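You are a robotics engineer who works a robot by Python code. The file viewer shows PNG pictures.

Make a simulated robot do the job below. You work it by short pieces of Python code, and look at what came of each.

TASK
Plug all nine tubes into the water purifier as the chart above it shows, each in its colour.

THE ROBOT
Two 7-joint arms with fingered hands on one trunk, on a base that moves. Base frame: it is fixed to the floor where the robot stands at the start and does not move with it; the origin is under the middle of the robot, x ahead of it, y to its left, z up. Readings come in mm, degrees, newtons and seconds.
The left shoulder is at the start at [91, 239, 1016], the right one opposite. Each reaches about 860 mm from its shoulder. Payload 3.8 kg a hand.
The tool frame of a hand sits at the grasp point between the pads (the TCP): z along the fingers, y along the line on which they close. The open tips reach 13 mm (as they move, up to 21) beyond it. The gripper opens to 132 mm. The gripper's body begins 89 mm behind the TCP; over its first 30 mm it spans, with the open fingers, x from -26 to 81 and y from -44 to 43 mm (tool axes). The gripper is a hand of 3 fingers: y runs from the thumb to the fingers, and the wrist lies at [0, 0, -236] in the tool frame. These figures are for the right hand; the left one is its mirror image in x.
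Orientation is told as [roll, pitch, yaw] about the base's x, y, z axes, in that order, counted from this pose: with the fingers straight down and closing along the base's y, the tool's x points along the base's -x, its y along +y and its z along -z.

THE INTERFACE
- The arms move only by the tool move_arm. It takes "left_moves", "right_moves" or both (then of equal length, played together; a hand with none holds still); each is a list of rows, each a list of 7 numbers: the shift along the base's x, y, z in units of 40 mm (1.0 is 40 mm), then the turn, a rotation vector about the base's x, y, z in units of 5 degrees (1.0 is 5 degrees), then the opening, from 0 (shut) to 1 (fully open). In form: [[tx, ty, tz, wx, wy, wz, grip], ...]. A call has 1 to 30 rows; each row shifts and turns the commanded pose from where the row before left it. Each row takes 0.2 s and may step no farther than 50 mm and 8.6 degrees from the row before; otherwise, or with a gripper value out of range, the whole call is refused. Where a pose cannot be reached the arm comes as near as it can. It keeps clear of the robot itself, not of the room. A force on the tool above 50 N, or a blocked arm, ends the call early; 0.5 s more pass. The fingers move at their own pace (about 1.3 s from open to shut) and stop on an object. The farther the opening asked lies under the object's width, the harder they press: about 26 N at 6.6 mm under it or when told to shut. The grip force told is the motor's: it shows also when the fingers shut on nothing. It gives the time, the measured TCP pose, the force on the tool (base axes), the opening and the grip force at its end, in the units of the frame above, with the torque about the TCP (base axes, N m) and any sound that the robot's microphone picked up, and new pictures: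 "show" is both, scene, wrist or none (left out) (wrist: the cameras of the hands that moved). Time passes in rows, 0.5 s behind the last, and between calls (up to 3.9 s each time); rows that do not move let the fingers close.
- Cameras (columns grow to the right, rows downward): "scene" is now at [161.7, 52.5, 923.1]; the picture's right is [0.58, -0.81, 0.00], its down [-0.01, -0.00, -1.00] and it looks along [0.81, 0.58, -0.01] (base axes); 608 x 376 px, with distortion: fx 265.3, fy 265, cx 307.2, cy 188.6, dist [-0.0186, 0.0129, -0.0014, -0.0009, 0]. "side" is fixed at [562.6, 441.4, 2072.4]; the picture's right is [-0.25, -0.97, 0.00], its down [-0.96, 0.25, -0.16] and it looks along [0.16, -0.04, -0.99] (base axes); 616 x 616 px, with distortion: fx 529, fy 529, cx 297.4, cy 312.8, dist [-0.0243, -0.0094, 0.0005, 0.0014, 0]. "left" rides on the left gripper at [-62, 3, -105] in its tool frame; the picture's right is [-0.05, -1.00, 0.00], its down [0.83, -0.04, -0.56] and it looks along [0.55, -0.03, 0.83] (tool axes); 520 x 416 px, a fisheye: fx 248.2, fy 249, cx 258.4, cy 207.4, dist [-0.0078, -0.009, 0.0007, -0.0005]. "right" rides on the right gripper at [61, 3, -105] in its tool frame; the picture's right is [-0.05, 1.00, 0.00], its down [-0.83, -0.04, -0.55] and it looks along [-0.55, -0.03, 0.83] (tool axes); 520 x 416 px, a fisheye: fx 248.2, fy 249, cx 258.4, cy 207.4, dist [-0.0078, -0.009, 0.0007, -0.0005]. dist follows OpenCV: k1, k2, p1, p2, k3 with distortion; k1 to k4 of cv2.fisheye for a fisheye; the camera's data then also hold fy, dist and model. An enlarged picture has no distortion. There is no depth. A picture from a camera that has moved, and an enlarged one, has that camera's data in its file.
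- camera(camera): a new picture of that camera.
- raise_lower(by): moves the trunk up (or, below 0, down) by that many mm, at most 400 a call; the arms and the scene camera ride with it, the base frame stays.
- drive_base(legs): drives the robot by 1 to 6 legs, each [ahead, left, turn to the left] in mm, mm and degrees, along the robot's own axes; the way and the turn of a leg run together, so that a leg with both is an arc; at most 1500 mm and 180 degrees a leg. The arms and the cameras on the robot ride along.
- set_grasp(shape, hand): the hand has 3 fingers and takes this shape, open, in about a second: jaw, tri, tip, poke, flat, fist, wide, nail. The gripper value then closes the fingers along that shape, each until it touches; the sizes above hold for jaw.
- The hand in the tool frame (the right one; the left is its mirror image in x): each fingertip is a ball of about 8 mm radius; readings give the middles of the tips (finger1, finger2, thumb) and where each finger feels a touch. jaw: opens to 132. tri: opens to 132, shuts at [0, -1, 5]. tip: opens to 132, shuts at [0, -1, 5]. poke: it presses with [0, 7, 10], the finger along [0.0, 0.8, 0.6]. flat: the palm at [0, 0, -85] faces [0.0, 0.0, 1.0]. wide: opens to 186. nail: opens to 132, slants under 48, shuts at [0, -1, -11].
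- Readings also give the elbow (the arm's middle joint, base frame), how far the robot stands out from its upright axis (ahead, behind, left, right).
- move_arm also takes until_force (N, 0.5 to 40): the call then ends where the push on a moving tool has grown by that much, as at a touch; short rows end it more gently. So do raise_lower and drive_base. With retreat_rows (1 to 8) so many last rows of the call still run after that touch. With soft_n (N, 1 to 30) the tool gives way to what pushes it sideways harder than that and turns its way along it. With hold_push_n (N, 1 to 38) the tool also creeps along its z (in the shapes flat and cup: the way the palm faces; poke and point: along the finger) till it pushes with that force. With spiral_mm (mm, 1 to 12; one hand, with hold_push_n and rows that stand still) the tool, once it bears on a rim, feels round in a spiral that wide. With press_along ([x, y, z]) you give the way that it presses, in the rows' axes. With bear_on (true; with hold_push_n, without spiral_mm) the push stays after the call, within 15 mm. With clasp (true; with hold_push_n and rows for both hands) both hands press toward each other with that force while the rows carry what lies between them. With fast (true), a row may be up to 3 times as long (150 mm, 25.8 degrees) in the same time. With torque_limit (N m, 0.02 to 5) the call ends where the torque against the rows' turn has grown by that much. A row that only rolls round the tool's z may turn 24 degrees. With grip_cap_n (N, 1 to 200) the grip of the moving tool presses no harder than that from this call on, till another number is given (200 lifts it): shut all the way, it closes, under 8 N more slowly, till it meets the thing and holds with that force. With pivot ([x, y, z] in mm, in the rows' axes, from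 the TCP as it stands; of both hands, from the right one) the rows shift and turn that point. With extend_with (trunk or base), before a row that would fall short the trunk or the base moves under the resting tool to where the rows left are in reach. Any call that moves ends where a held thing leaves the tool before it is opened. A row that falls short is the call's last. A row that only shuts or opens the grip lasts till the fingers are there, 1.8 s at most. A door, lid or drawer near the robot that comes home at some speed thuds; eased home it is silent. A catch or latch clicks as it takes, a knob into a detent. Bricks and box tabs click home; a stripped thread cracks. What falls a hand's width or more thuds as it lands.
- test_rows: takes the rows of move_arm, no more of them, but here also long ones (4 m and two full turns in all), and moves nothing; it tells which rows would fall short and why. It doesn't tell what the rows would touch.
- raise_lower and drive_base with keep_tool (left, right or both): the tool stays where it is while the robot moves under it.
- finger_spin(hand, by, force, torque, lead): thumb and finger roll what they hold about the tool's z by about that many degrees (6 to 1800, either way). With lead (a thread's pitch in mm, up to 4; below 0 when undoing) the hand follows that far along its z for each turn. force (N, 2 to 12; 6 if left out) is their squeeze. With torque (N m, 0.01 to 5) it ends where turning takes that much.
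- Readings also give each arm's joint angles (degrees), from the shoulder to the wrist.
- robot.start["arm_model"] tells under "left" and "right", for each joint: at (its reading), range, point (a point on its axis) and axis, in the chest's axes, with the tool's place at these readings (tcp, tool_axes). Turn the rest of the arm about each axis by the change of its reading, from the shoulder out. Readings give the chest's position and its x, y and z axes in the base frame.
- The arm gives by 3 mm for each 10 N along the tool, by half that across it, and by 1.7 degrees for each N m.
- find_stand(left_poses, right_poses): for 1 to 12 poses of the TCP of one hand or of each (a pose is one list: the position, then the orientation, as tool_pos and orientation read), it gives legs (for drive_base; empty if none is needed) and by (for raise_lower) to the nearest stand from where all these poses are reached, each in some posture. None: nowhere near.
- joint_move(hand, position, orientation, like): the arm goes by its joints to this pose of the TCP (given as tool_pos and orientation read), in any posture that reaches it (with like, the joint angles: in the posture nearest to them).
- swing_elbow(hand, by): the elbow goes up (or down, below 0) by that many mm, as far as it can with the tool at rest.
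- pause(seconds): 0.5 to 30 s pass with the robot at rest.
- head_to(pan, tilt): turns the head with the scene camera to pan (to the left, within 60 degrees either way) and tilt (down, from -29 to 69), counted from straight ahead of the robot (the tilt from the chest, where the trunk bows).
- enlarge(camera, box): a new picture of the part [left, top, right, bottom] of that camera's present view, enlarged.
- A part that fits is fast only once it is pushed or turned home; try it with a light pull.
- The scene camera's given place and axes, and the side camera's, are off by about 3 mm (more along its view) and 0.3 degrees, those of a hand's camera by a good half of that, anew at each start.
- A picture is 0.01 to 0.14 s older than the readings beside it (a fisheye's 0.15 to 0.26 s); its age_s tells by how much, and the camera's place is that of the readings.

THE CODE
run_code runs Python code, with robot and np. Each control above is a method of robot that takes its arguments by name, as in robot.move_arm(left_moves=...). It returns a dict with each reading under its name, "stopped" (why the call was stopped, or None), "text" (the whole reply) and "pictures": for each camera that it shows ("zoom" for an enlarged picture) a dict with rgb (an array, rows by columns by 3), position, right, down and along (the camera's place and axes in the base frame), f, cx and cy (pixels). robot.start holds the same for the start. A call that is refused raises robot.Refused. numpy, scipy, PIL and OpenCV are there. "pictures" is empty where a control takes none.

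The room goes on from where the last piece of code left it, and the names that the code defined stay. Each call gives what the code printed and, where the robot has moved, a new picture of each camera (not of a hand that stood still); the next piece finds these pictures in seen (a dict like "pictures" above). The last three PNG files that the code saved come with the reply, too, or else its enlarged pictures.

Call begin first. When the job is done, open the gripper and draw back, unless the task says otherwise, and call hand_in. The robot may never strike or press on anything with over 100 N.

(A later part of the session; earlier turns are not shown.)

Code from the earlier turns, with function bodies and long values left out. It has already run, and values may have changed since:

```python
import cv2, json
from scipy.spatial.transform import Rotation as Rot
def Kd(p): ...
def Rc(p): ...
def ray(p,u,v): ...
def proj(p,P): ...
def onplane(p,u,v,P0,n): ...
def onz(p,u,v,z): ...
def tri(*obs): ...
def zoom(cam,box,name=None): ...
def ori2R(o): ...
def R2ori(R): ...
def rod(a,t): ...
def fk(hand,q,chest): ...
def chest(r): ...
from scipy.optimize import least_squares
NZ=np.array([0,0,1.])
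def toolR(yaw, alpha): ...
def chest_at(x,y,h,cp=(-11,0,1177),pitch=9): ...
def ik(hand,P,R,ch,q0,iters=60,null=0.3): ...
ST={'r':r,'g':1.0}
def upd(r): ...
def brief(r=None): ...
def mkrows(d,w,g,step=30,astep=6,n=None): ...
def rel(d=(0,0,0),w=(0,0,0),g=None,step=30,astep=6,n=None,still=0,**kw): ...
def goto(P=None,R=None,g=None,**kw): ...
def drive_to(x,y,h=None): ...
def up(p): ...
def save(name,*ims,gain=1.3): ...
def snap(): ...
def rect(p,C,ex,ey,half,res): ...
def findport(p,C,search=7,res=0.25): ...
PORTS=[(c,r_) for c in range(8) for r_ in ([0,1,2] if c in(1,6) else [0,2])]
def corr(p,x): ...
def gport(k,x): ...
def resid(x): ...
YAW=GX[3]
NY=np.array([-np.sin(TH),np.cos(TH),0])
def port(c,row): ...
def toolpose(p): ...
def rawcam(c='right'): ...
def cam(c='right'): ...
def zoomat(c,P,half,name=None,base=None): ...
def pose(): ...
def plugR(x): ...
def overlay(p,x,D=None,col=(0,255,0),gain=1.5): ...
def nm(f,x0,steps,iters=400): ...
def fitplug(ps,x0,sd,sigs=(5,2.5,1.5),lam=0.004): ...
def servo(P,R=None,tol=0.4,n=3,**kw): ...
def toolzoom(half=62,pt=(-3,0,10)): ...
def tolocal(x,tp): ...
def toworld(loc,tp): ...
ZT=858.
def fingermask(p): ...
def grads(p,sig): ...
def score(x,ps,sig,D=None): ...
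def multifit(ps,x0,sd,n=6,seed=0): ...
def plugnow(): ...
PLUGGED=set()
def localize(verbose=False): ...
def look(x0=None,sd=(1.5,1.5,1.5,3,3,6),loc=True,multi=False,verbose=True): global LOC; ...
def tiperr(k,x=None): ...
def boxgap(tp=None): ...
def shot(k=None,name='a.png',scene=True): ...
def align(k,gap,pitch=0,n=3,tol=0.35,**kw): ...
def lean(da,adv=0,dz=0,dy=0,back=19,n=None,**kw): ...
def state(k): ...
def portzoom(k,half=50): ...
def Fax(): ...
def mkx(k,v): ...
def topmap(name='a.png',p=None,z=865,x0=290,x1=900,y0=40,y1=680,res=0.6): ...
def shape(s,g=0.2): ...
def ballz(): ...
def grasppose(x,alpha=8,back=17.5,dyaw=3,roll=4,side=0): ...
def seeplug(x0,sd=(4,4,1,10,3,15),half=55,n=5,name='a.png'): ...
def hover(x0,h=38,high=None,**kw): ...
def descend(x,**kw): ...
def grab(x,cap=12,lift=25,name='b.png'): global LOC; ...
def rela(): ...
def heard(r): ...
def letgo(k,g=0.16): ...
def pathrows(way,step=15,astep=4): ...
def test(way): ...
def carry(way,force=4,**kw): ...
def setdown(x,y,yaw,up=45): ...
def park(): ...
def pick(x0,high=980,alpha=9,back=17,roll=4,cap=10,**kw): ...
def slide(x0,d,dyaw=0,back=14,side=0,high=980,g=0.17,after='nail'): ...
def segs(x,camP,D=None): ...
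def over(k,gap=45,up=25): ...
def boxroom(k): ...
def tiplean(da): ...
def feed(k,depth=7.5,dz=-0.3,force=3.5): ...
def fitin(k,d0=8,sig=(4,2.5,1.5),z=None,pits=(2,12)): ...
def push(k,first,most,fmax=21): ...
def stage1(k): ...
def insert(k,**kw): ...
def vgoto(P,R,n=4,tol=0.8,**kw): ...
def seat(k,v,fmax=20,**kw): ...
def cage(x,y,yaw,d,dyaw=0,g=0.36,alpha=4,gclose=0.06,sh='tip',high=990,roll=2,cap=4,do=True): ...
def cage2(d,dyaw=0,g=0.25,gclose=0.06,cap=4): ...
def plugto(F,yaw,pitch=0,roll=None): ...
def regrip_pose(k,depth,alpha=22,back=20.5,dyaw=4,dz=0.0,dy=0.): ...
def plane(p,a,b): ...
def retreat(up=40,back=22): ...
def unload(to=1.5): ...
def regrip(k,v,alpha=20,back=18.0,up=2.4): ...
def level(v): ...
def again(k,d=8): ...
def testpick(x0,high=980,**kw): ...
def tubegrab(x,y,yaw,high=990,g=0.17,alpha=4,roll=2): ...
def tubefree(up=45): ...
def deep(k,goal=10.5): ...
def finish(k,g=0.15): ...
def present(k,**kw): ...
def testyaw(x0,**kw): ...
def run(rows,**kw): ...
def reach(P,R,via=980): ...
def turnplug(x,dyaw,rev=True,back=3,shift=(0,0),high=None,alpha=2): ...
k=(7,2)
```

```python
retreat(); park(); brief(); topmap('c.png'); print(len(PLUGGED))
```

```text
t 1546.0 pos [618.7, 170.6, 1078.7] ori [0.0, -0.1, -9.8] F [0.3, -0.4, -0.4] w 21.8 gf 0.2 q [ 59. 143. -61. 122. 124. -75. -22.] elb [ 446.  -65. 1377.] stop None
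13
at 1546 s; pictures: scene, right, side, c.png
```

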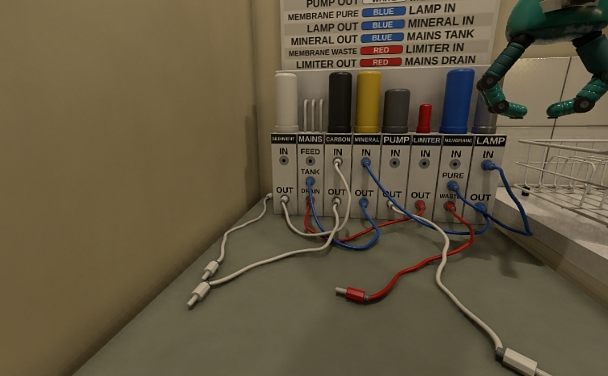

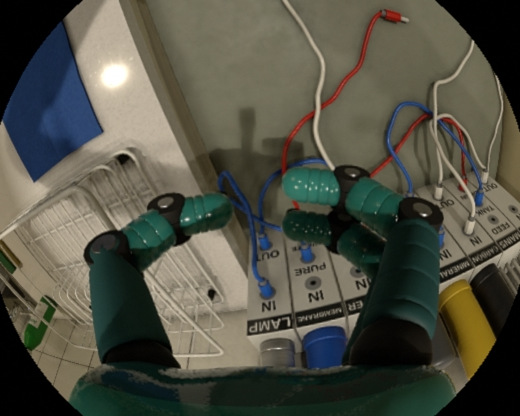

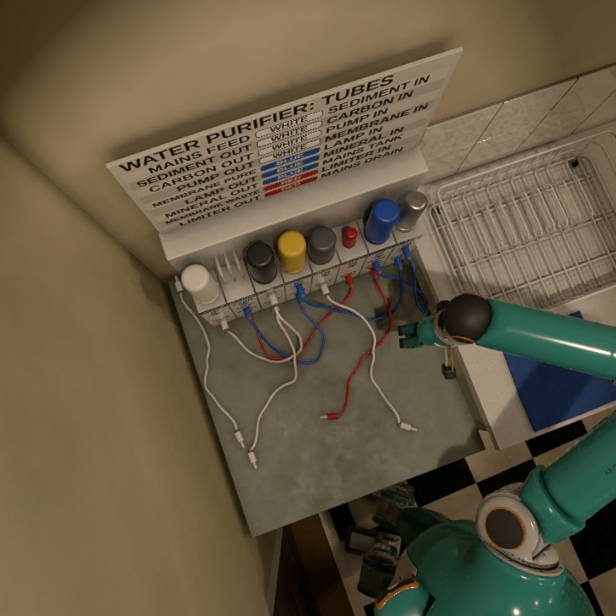

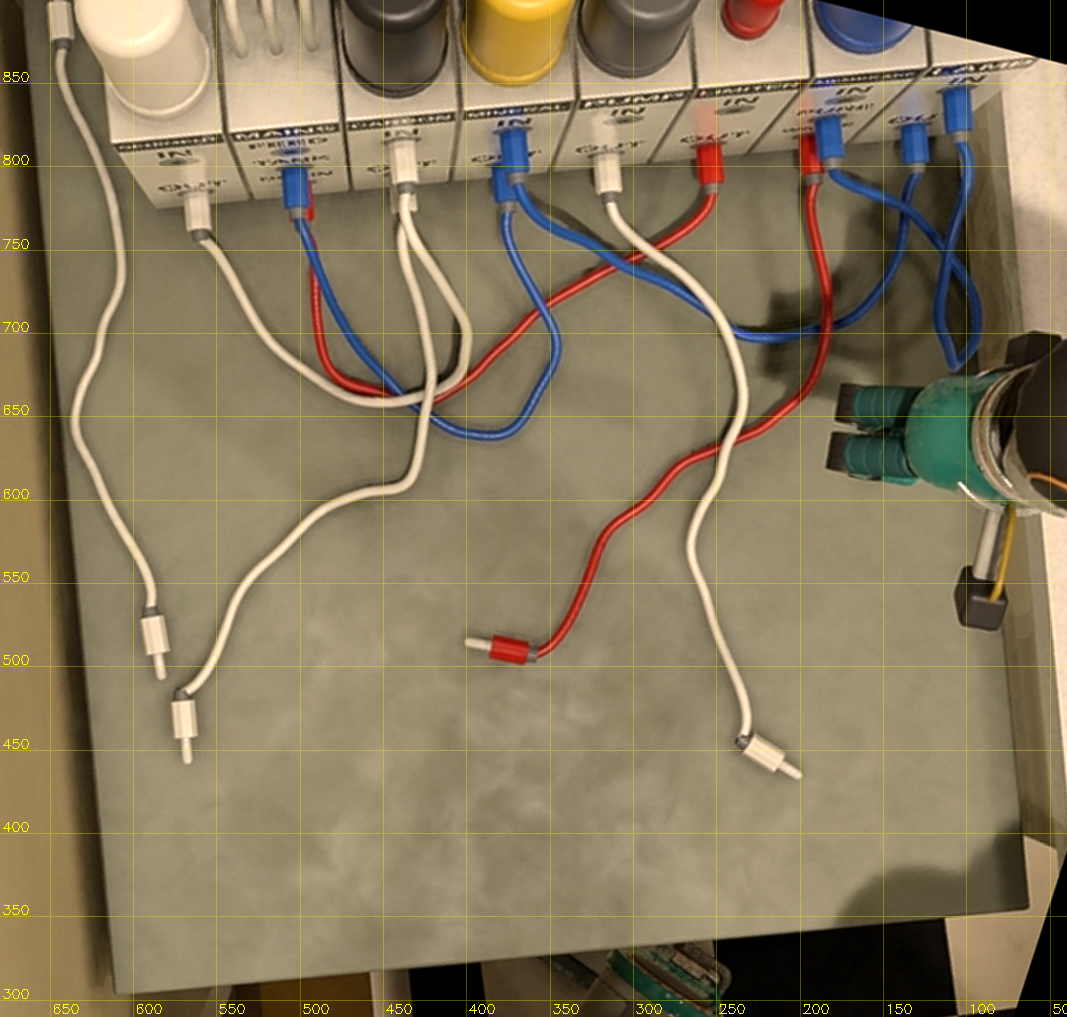

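```python
goto([560,360,1010],toolR(50,5)); rel(g=0.19)
xp=pick([514,384,865,80,0,0],high=960,alpha=11,back=16.5,roll=4); brief()
```

```text
seen [514.   384.17 865.12  78.56   1.27   8.05] [np.float64(0.65), np.float64(0.65), np.float64(0.65), np.float64(0.65), np.float64(0.65)]
seen [516.62 383.28 864.69  78.65   1.37  12.75] [np.float64(0.63), np.float64(0.62)]
STOPPED stopped in row 6 (right hand): the force on the tool changed by as much as was asked; the commanded pose now lies on the row's line, as far along as the tool got
down: off [1.16 0.27 0.27] [None, None, [4.4, -23.6, -4.1]]
w 9.1 gf 10.0 [[11.3, 11.0, -12.1], [-12.2, 11.2, -10.3], [0.2, -14.9, -12.8]] [[12.4, 4.8, -8.2], [-9.9, 5.4, -10.1], [-0.1, -8.8, -10.7]]
plug [515.74 382.95 864.78  76.12  -0.53  15.68] score 0.57 loc [-14.16  -1.79  -5.03] rel alpha 11.2 rel yaw -5.7
w 8.6 [[10.8, 4.8, -10.5], [-10.6, 5.1, -10.0], [0.5, -7.7, -10.6]] None
plug [519.02 383.17 890.51  76.28   0.67  15.14] score 0.57 loc [-14.66  -1.92  -4.32] rel alpha 10.1 rel yaw -5.5
t 1559.7 pos [515.1, 370.2, 882.8] ori [4.2, -11.3, 80.9] F [0.3, 0.8, -0.4] w 8.6 gf 9.8 q [ 46.  97. -54. 133.  81. -58. -58.] elb [ 599.   52. 1216.] stop None
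   > right_touch: [[10.8, 4.8, -10.5], [-10.6, 5.1, -10.0], [0.5, -7.7, -10.6]]
at 1560 s; pictures: scene, right, side, a.png, b.png
```

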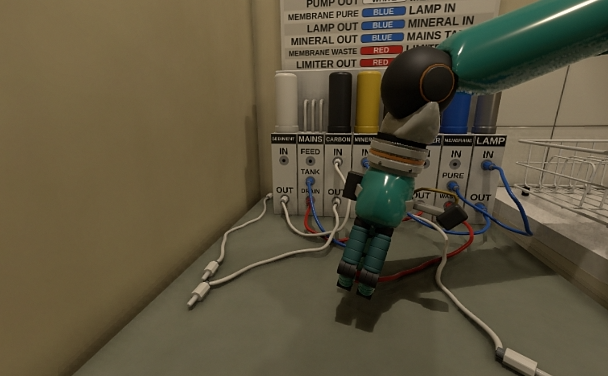

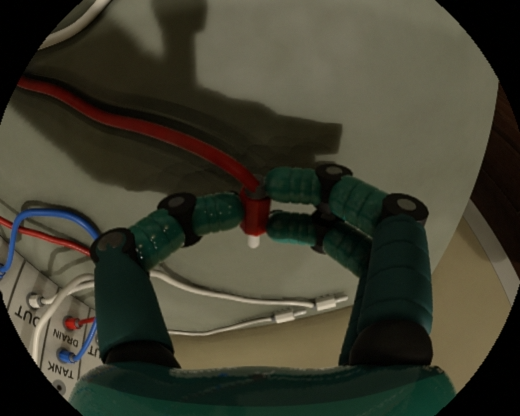

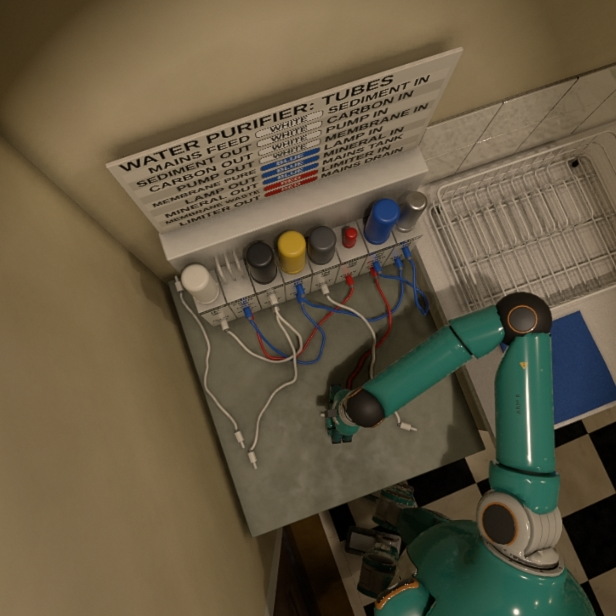

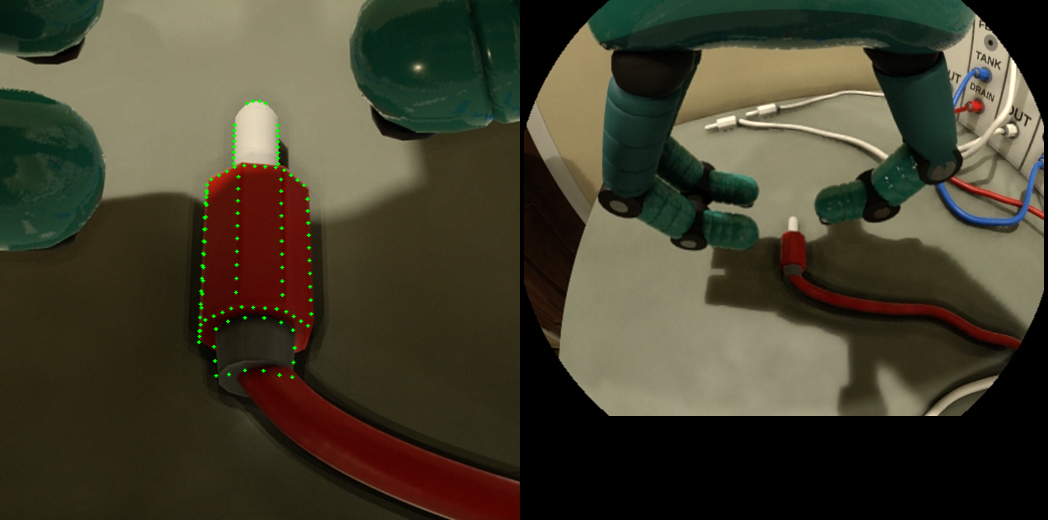

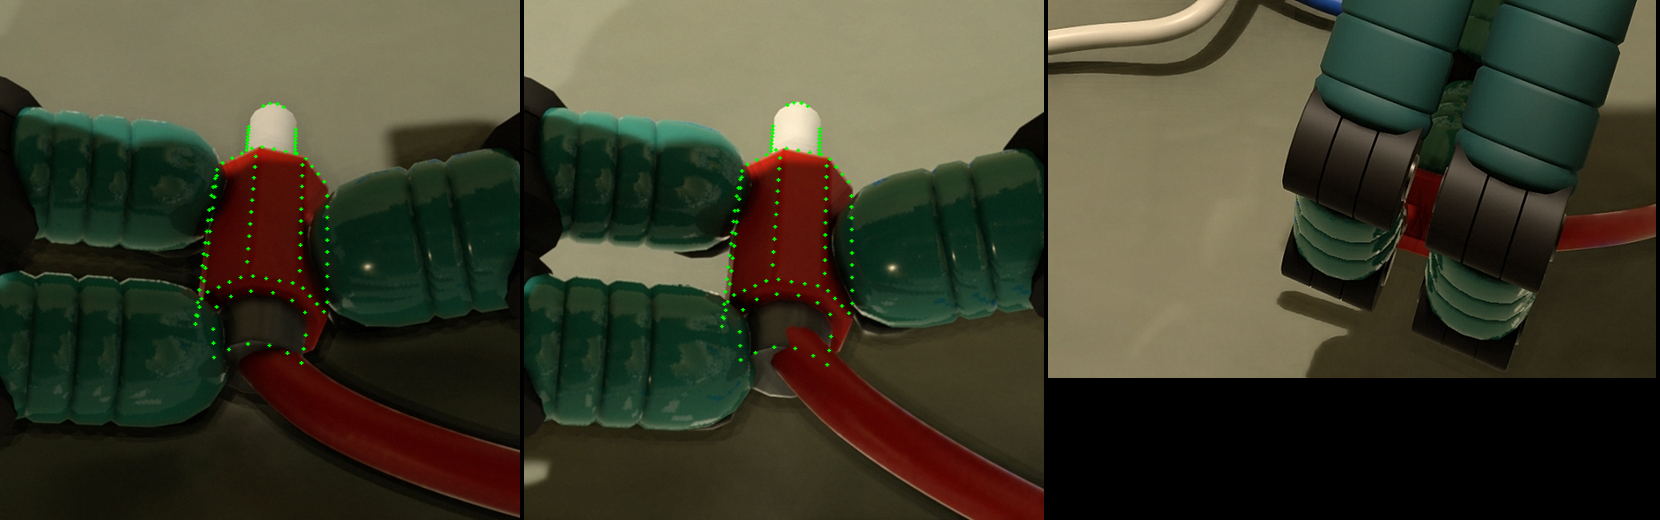

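```python
k=(5,2)
carry([[565,372,940,65],[640,330,1000,35],[715,275,1018,12],over(k,gap=45,up=20)],step=12)
present(k,want=12); brief()
```

```text
carried to [ 759.8   255.24 1008.77    5.5    -0.13    9.85] w 8.6 q [ 47. 116. -52. 103. 102. -69. -34.] None
tip [-22.15   2.     0.63] yaw,pitch [5.51 2.69] box 25.1 F [0.5, 0.2, -0.1]
tip [-3.84 -0.59 -2.9 ] yaw,pitch [5.35 3.86] box 6.5 F [0.0, 0.4, -0.3]
tip [-2.66 -0.84 -1.19] yaw,pitch [5.91 3.82] box 5.9 F [-0.3, 0.3, -0.5]
tip [-2.18  0.09  0.9 ] yaw,pitch [5.48 2.88] box 6.0 F [-0.4, -0.2, 0.1]
rel 8.9 [-15.52  -2.12  -2.98] 8.6 score 0.61
t 1575.1 pos [775.0, 256.1, 983.9] ori [-1.0, -11.7, 11.2] F [-0.4, -0.2, 0.1] w 8.6 gf 10.5 q [ 46. 113. -53.  98. 100. -67. -36.] elb [ 566.   15. 1292.] stop None
   > right_touch: [[10.2, 5.6, -11.0], [-11.1, 5.3, -9.8], [0.9, -8.3, -10.2]]
at 1575 s; pictures: scene, right, side, a.png
```

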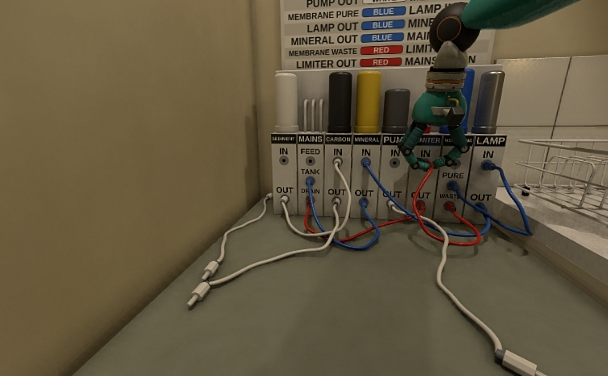

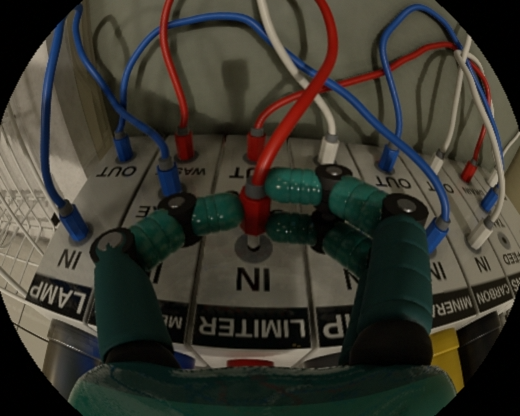

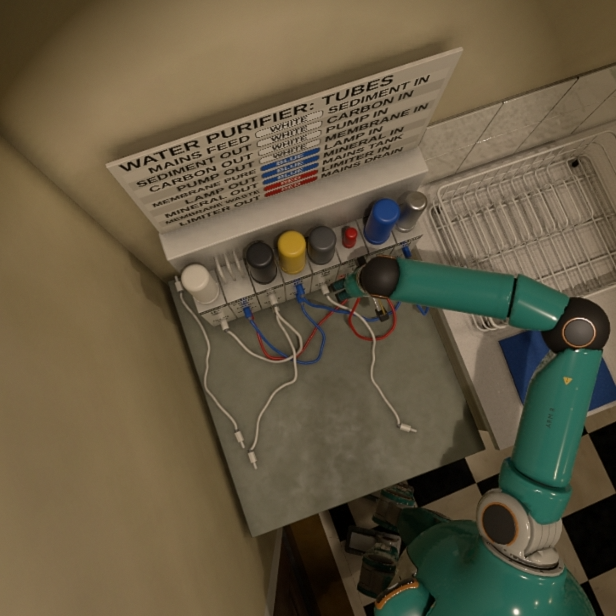

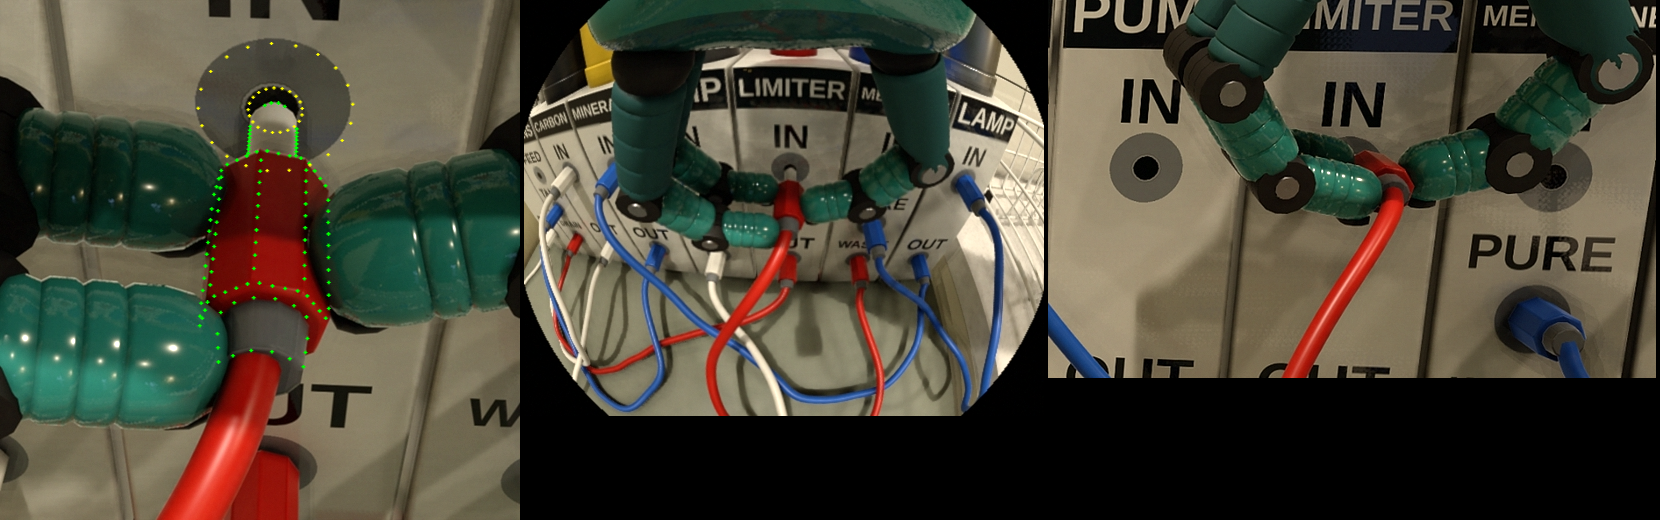

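```python
d=deep(k,goal=9.5)
```

```text
tip [ 7.09  0.35 -0.55] yaw,pitch [5.07 3.35] box -4.2 rel a 8.4 loc [-14.63  -1.95  -2.98] F [-2.88 -0.31  0.33] w 7.9 gf 9.8 []
tip [11.46  0.68 -1.49] yaw,pitch [3.56 3.4 ] box -8.2 rel a 8.4 loc [-14.83  -2.53  -2.26] F [-3.09 -1.12  0.45] w 7.9 gf 10.1 []
[[10.1, 5.7, -10.1], [-8.8, 5.3, -5.7], [-0.7, -8.0, -9.0]]
at 1580 s; pictures: scene, right, side, a.png
```

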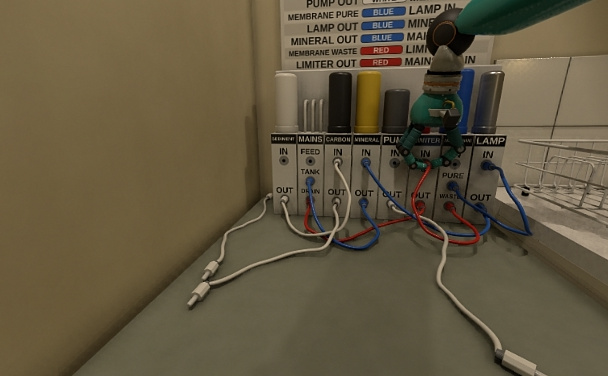

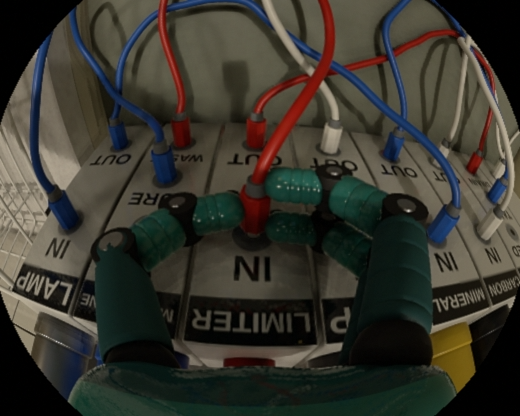

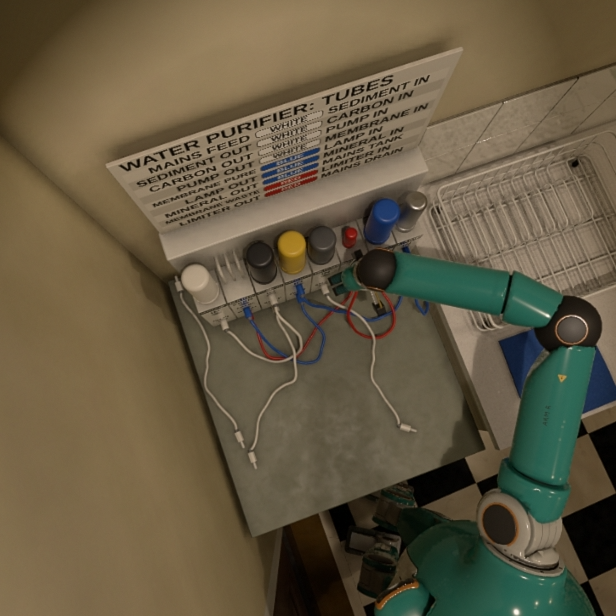

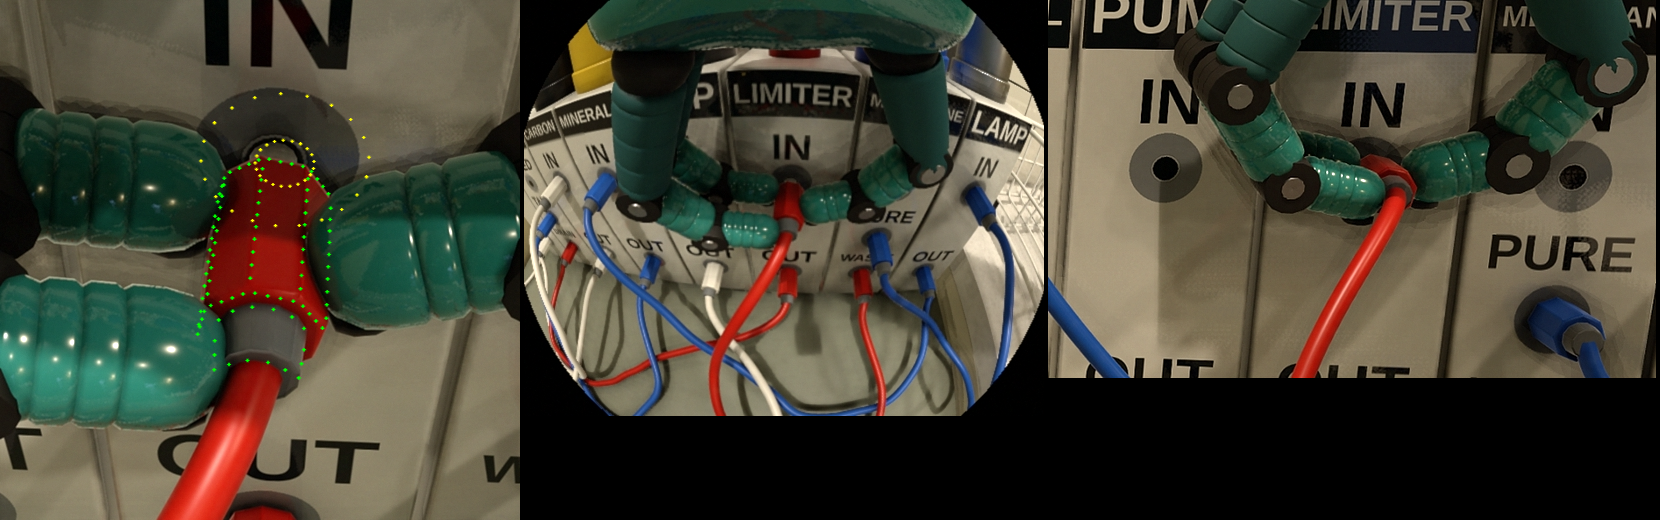

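```python
ok=finish(k); brief()
if ok: retreat(); park(); topmap('c.png')
```

```text
free in port [ 9.95  2.15  2.38 11.76  1.22 -0.44] 0.6
regrip err [0.75 0.59 0.34]
w 8.5 [[9.6, 5.0, -13.1], [-10.2, 6.3, -9.5], [-0.5, -6.8, -11.2]]
gripped [ 9.98  3.56  2.67 11.39  0.03  0.17] 0.55
level [ 0.07 -0.76  0.83] [0.24 0.96 0.21]
8.6 [-9.84  0.51  0.19] []
10.1 [-12.75   0.1    0.34] []
11.6 [-12.89  -0.47  -0.13] []
13.1 [-11.55  -0.27  -0.27] ['heard: snap']
pull [-0.49 -1.24  0.12] []
pull [3.91 0.25 0.  ] []
final [15.26  5.01 -0.85  9.08  0.25  0.08] 0.65
True
t 1595.0 pos [792.7, 258.5, 980.4] ori [-0.1, -20.1, 9.3] F [0.95, -0.05, -0.04] w 22.0 gf 0.0 q [ 44. 115. -54. 102.  91. -58. -28.] elb [ 561.    7. 1297.] stop None
at 1599 s; pictures: scene, right, side, a.png, b.png, c.png
```

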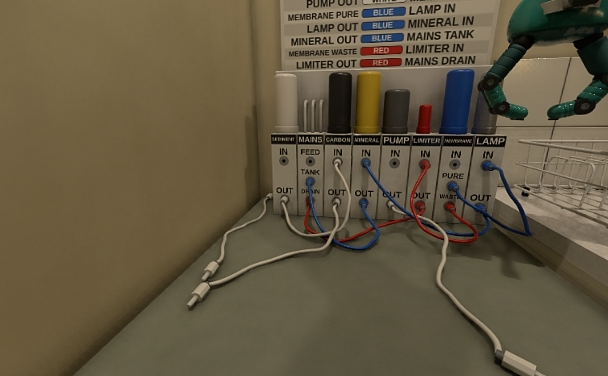

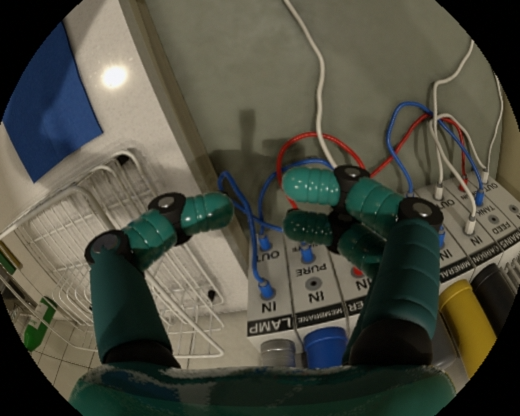

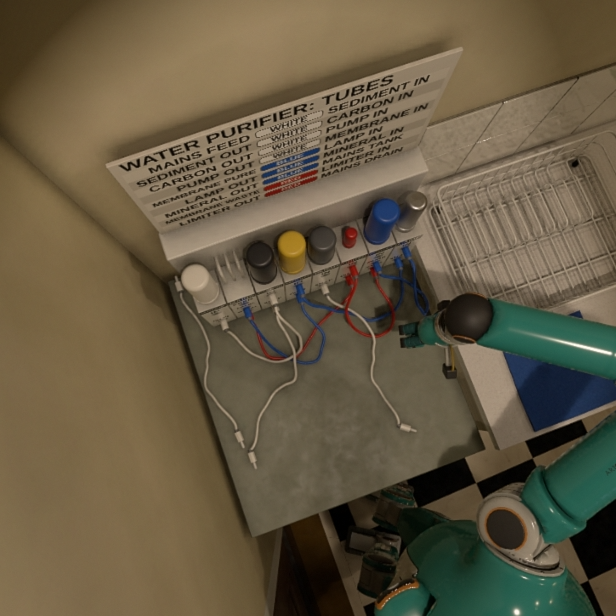

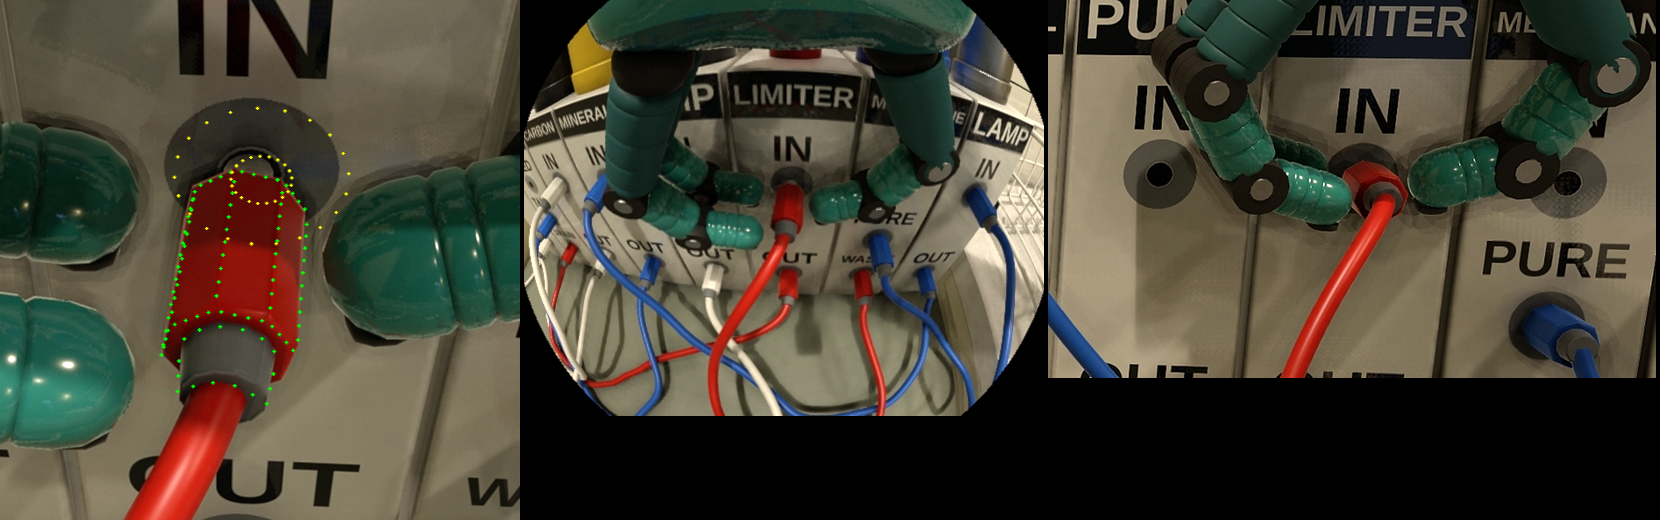

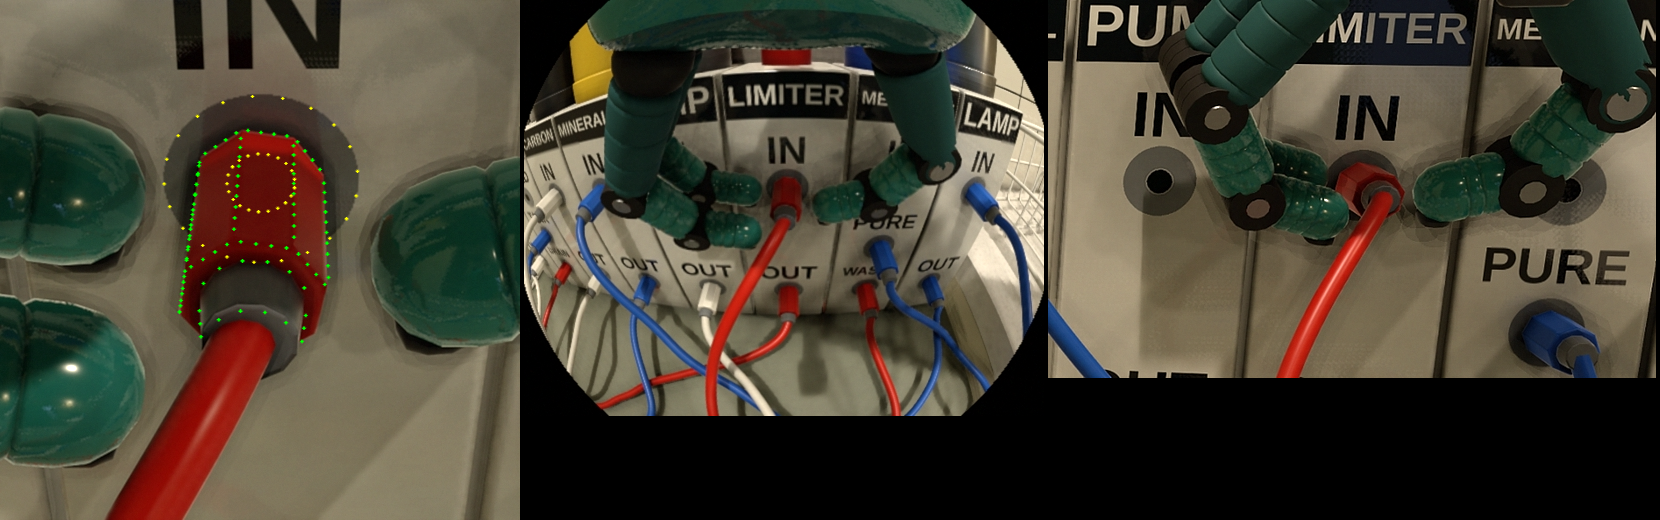

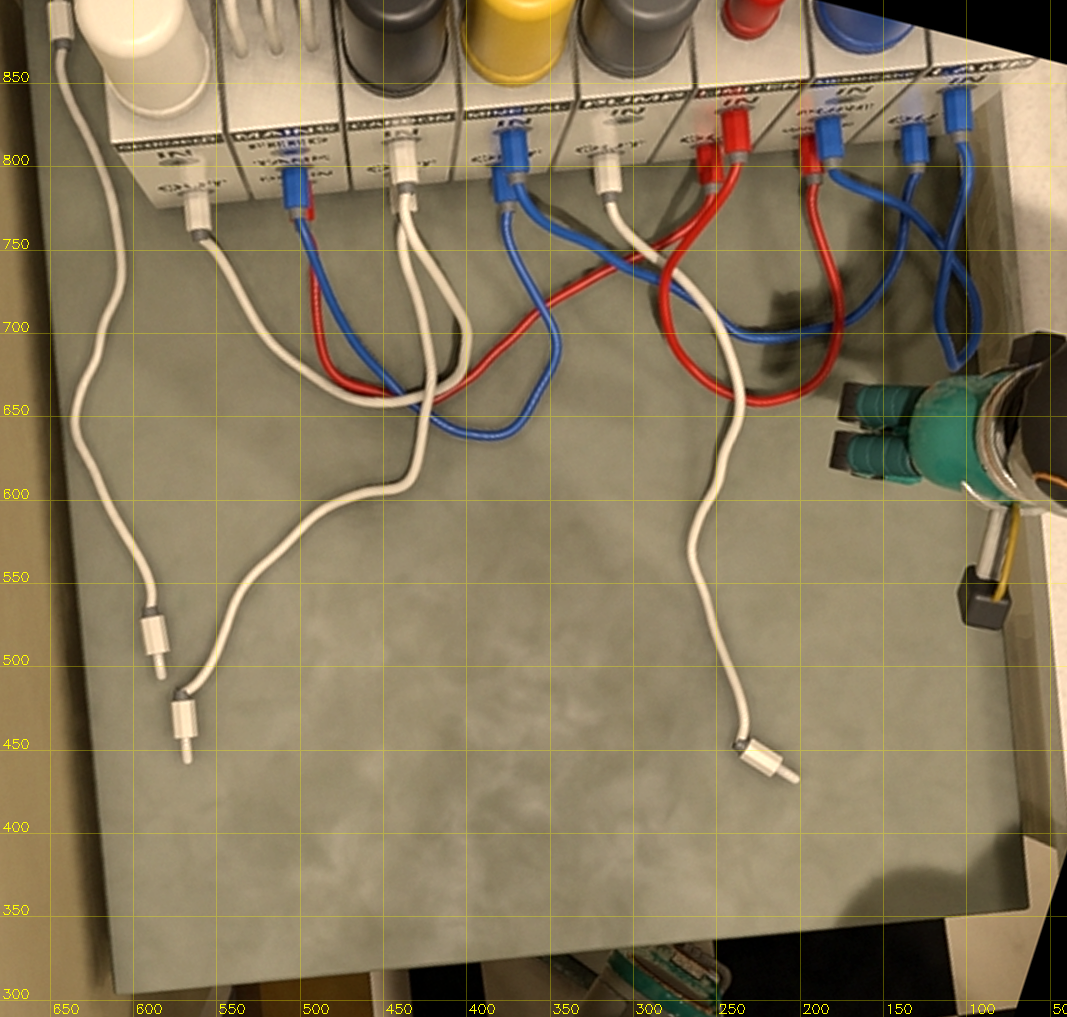

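```python
ZS={c:dict(zoomat('scene',port(c,1)+NZ*20,50)) for c in range(8)}
o=[]
for k in PORTS:
    if k in PLUGGED: continue
    uv,s=findport(ZS[k[0]],port(*k),search=8); print(k,uv,s); o.append((k,uv))
base=rawcam('scene')
def zc(z,x):
    q=corr(base,x); d=Rc(q)@Rc(base).T; z=dict(z); z['position']=q['position']; z['right'],z['down'],z['along']=(d@Rc(z)).T; return z
f=lambda x:np.r_[np.ravel([(proj(zc(ZS[k[0]],x),port(*k))-uv)/0.3 for k,uv in o]),x[:3]/4,x[3:]/0.3]
s=least_squares(f,np.zeros(6)); print(s.x,s.fun)
ZC={c:zc(ZS[c],s.x) for c in ZS}
ims=[rect(ZC[c],port(c,1)+NZ*30,-NY,-NZ,68,0.5)[0][:,74:-74] for c in range(8)]
save('a.png',np.hstack(ims),gain=1.4)
```

```text
(0, 2) [302.44 120.34] 0.9777515
(1, 2) [304.83 117.94] 0.97834426
(4, 2) [317.37 117.  ] 0.97742647
(6, 2) [325.29 112.87] 0.9742671
[ 0.58  0.19  4.98 -0.01 -0.13  0.16] [-0.06  0.07  0.13 -0.03  0.02 -0.2  -0.08  0.16  0.14  0.05  1.24 -0.04 -0.43  0.54]
at 1599 s; pictures: a.png
```

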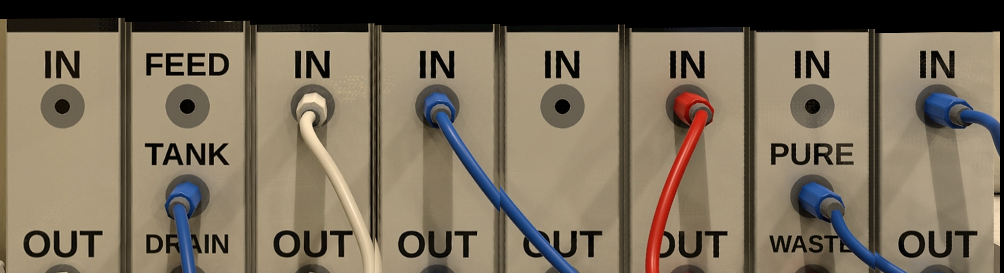

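```python
ZH={c:zc(dict(zoomat('scene',port(c,2)+NZ*20,40)),s.x) for c in range(8)}
RES=0.3
def rect2(p,C,hx,hy,res=RES):
    gx=np.arange(-int(hx/res),int(hx/res)+1)*res; gy=np.arange(-int(hy/res),int(hy/res)+1)*res
    X=C-gx[None,:,None]*NY-gy[:,None,None]*NZ
    uv=proj(p,X.reshape(-1,3)).reshape(len(gy),len(gx),2).astype(np.float32)
    return cv2.remap(p['rgb'],uv[...,0],uv[...,1],cv2.INTER_LINEAR).astype(np.float32).mean(2)
MARKS=[]
def mk(cs,C,hx,hy,src): return cv2.GaussianBlur(rect2(src,C,hx,hy),(0,0),0.35/RES)
T=mk(4,port(4,2)+NZ*21,13,9.3,ZH[4]); MARKS+=[('IN%d'%c,port(c,2)+NZ*21,T) for c in (0,2,3,4,5,6,7)]
T=mk(0,port(0,0)+NZ*21,23,9.3,ZC[0]); MARKS+=[('OUT%d'%c,port(c,0)+NZ*21,T) for c in (0,2,3,4,5,7)]
for nme,c,rw in (('FEED',1,2),('TANK',1,1),('PURE',6,1)): MARKS.append((nme,port(c,rw)+NZ*21,mk(c,port(c,rw)+NZ*21,23,8.7,ZC[c])))
for c in range(8):
    for sgn in (1,-1): C=port(c,2)+NZ*46+NY*12*sgn; MARKS.append(('H%d%s'%(c,'lr'[sgn<0]),C,mk(c,C,13,10.5,ZH[c])))
def findmark(p,C,T,search=5):
    n=int(search/RES); hy,hx=(np.array(T.shape)//2+n+0.5)*RES
    m=cv2.matchTemplate(rect2(p,C,hx,hy),T,cv2.TM_CCOEFF_NORMED); i,j=np.unravel_index(m.argmax(),m.shape)
    if not(0<i<m.shape[0]-1 and 0<j<m.shape[1]-1): return None,0
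    di=0.5*(m[i-1,j]-m[i+1,j])/(m[i-1,j]-2*m[i,j]+m[i+1,j]); dj=0.5*(m[i,j-1]-m[i,j+1])/(m[i,j-1]-2*m[i,j]+m[i,j+1])
    return proj(p,C-NY*(j+dj-n)*RES-NZ*(i+di-n)*RES),m[i,j]
save('a.png',np.hstack([rect(ZH[c],port(c,2)+NZ*25,-NY,-NZ,40,0.5)[0][:,18:-18] for c in range(8)]),gain=1.4)
goto([700,250,1030],toolR(YAW,12)); goto([745,200,1025],toolR(YAW+4,12),still=2)
p,q,n=localize(True)
for nme,C,T in MARKS:
    if np.linalg.norm(C-p['position'])<260:
        uv,sc=findmark(p,C,T)
        if sc>0.7: print(nme,round(float(sc),2),uv-proj(q,C))
```

```text
loc [(6, 2)] [ 1.32 -0.26  0.05  0.02  0.06 -0.  ] 0.63
IN6 0.9 [0.77 0.59]
OUT7 0.91 [0.59 0.16]
H3l 0.85 [1.26 0.24]
H3r 0.71 [1.39 0.35]
H5l 0.89 [1.28 0.5 ]
H5r 0.95 [1.26 0.54]
H6l 0.94 [1.12 0.52]
H6r 0.93 [0.92 0.54]
H7l 0.91 [0.84 0.58]
at 1602 s; pictures: scene, right, side, a.png
```

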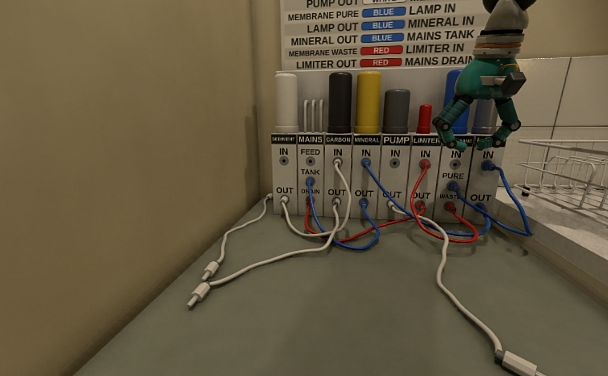

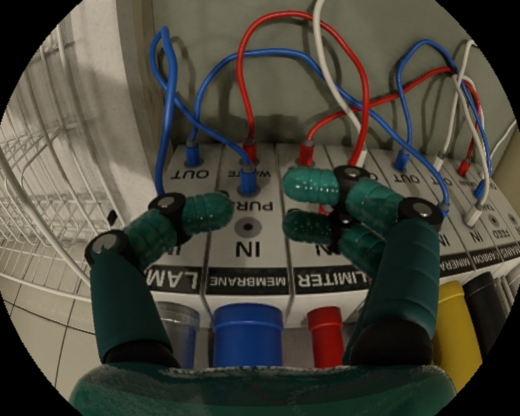

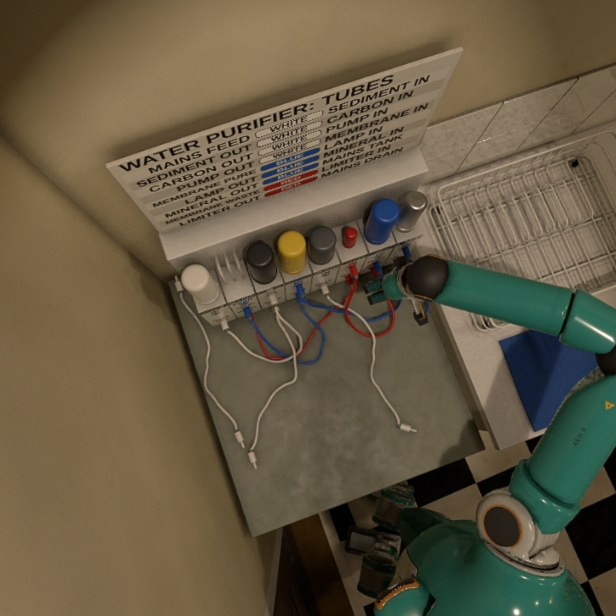

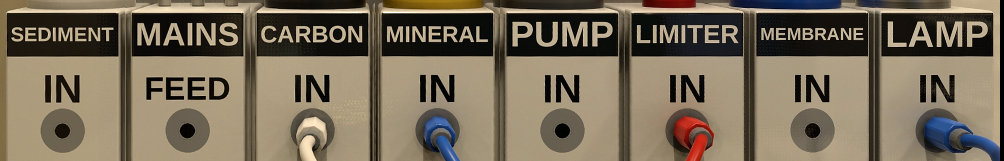

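```python
def localize(verbose=False):
    p=cam(); o=[]
    for k in PORTS:
        if k in PLUGGED or np.linalg.norm(port(*k)-p['position'])>300: continue
        uv,s=findport(p,port(*k),search=5)
        if s>0.88: o.append((k,port(*k),uv,0.2))
    for nme,C,T in MARKS:
        if np.linalg.norm(C-p['position'])<230:
            uv,sc=findmark(p,C,T)
            if sc>0.84: o.append((nme,C,uv,0.3 if nme[0]!='H' else 0.4))
    def res(x):
        q=corr(p,x); return np.r_[np.ravel([(proj(q,C)-uv)/sg for _,C,uv,sg in o]),x[:3]/1.2,x[3:]/0.15]
    s=least_squares(res,np.zeros(6)); s=least_squares(res,s.x,loss='soft_l1')
    if verbose: print('loc',[t[0] for t in o],s.x,round(float(np.sqrt(np.mean(s.fun**2))),2),s.fun[:-6])
    ST['nloc']=len(o); return p,corr(p,s.x),len(o)
p,q,n=localize(True)
goto([740,322,1025],toolR(YAW+4,12),still=2); p,q,n=localize(True)
```

```text
loc [(6, 2), 'IN6', 'H5l', 'H5r', 'H6l', 'H6r', 'H7l'] [ 0.65 -0.46  0.96 -0.01  0.08  0.03] 0.98 [ 3.84  1.02  0.08 -0.8  -0.18 -0.37 -0.27 -0.29 -0.38 -0.02 -0.34  0.04 -0.91  0.02]
loc [(6, 2), 'IN4', 'H3l', 'H3r', 'H4l', 'H4r', 'H5l'] [-1.08 -0.09  0.87  0.01 -0.07 -0.06] 0.36 [-0.15  0.35  0.27 -0.55 -0.33  0.1  -0.32  0.07  0.21  0.01  0.08 -0.04 -0.01 -0.1 ]
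at 1603 s; pictures: scene, right, side
```

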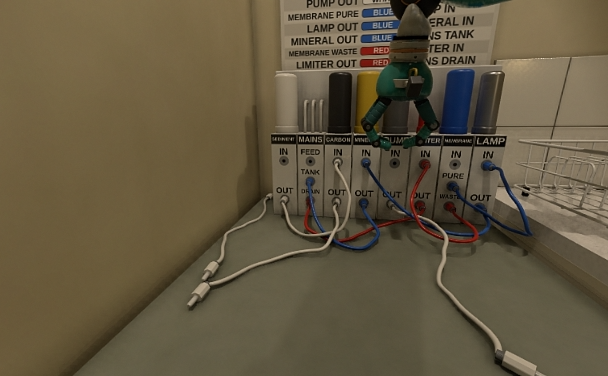

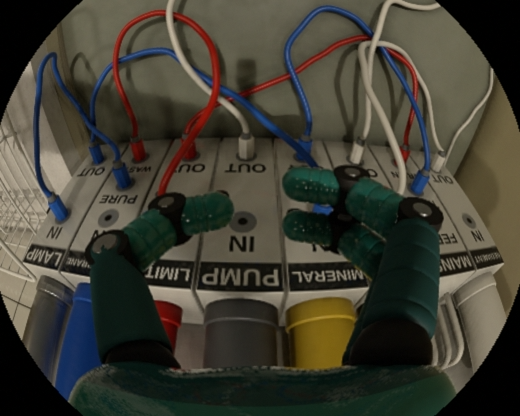

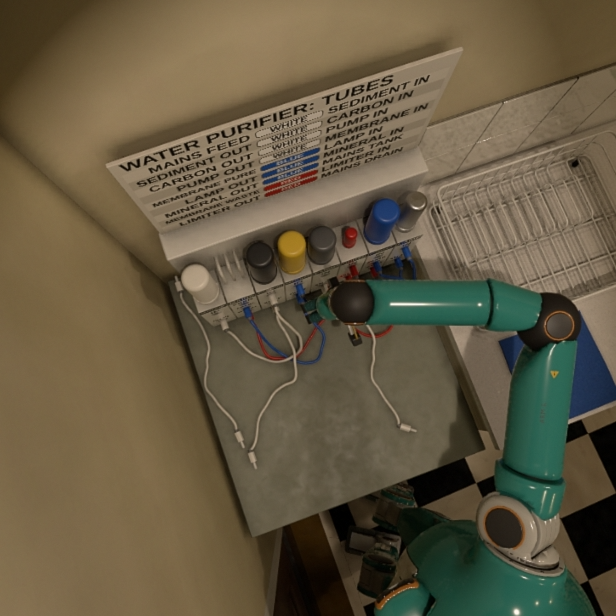

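```python
def tubegrab(x,y,yaw,high=990,g=0.17,alpha=4,roll=2):
    R=Rot.from_rotvec(np.array([np.cos(np.radians(yaw)),np.sin(np.radians(yaw)),0])*np.radians(roll)).as_matrix()@toolR(yaw,alpha)
    if pose()[0][2]>950: goto([x,min(y,560),high],R)
    shape('nail',g)
    P=np.array([x,y,ZT+10.5+17*abs(np.sin(np.radians(alpha)))])-R[:,2]*ballz()
    goto(P+NZ*25,R,step=15,until_force=4); e,ea=servo(P+NZ*14,R,n=2,tol=0.8)
    z=toolzoom(80)
    if np.linalg.norm(e)>4 or ea>3: print('not there',e,ea); return False
    r=rel([0,0,-20],n=14,until_force=2.5); print(pose()[0],r.get('right_touch'))
    r=rel(g=0.0,grip_cap_n=5,still=2,hold_push_n=2,press_along=[0,0,-1]); print(r['right_gripper_width'],r.get('right_touch'))
    z2=toolzoom(80); save('b.png',z['rgb'][::-1,::-1],z2['rgb'][::-1,::-1],gain=1.5); return True
goto([620,300,1020],toolR(10,0))
for al in (2,-3,-6):
    R=toolR(18,al); print(al,reach(np.array([532,256,857.]),R))
```

```text
2 every row is in reach
-3 every row is in reach
-6 every row is in reach
at 1605 s; pictures: scene, right, side
```

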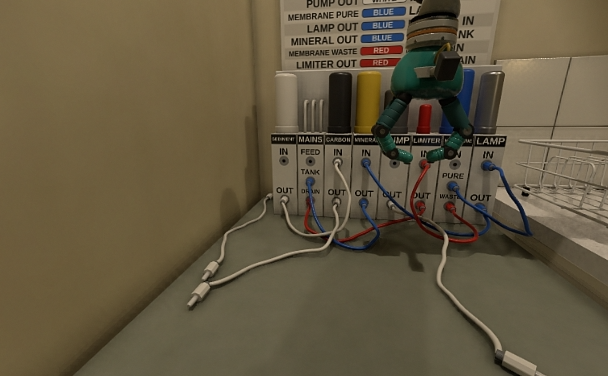

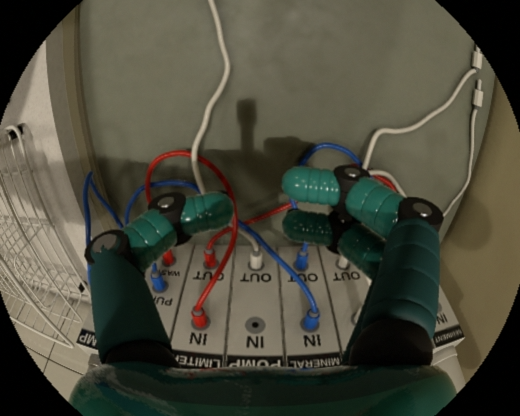

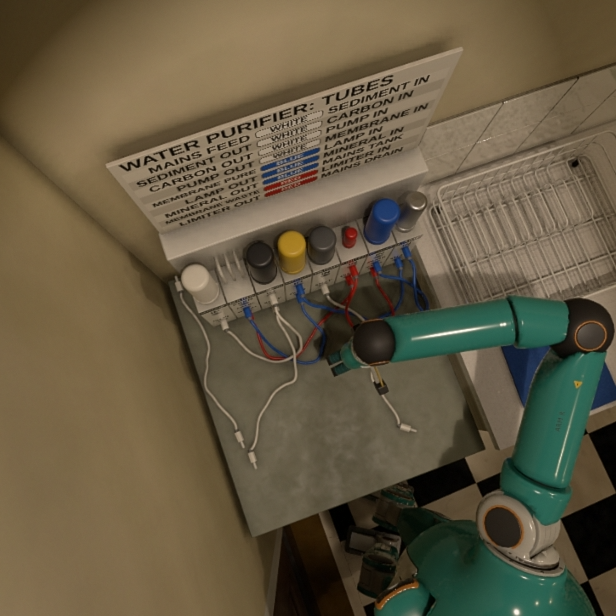

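```python
if tubegrab(530,255,18,high=970,alpha=-2):
    rel([4,0,70],step=8,still=1); a=zoomat('scene',[480,260,890],80)['rgb']*1.3
    rel([-4,100,0],[0,0,-38],step=8,astep=3,still=2); b=zoomat('scene',[490,360,890],80)['rgb']*1.3
    save('a.png',a,b,gain=1); brief()
```

```text
STOPPED stopped in row 13 (right hand): the force on the tool changed by as much as was asked; the commanded pose now lies on the row's line, as far along as the tool got
[530.03 256.22 856.61] [None, None, [-0.2, -20.4, -3.3]]
0.2 [None, None, [-1.8, -9.2, -2.6]]
t 1621.8 pos [529.3, 357.6, 927.9] ori [1.9, 1.7, -19.7] F [0.43, 0.25, -0.01] w 0.2 gf 4.1 q [ 54.  97. -52. 130.  92. -75.  39.] elb [ 602.   65. 1231.] stop None
at 1622 s; pictures: scene, right, side, b.png, a.png
```

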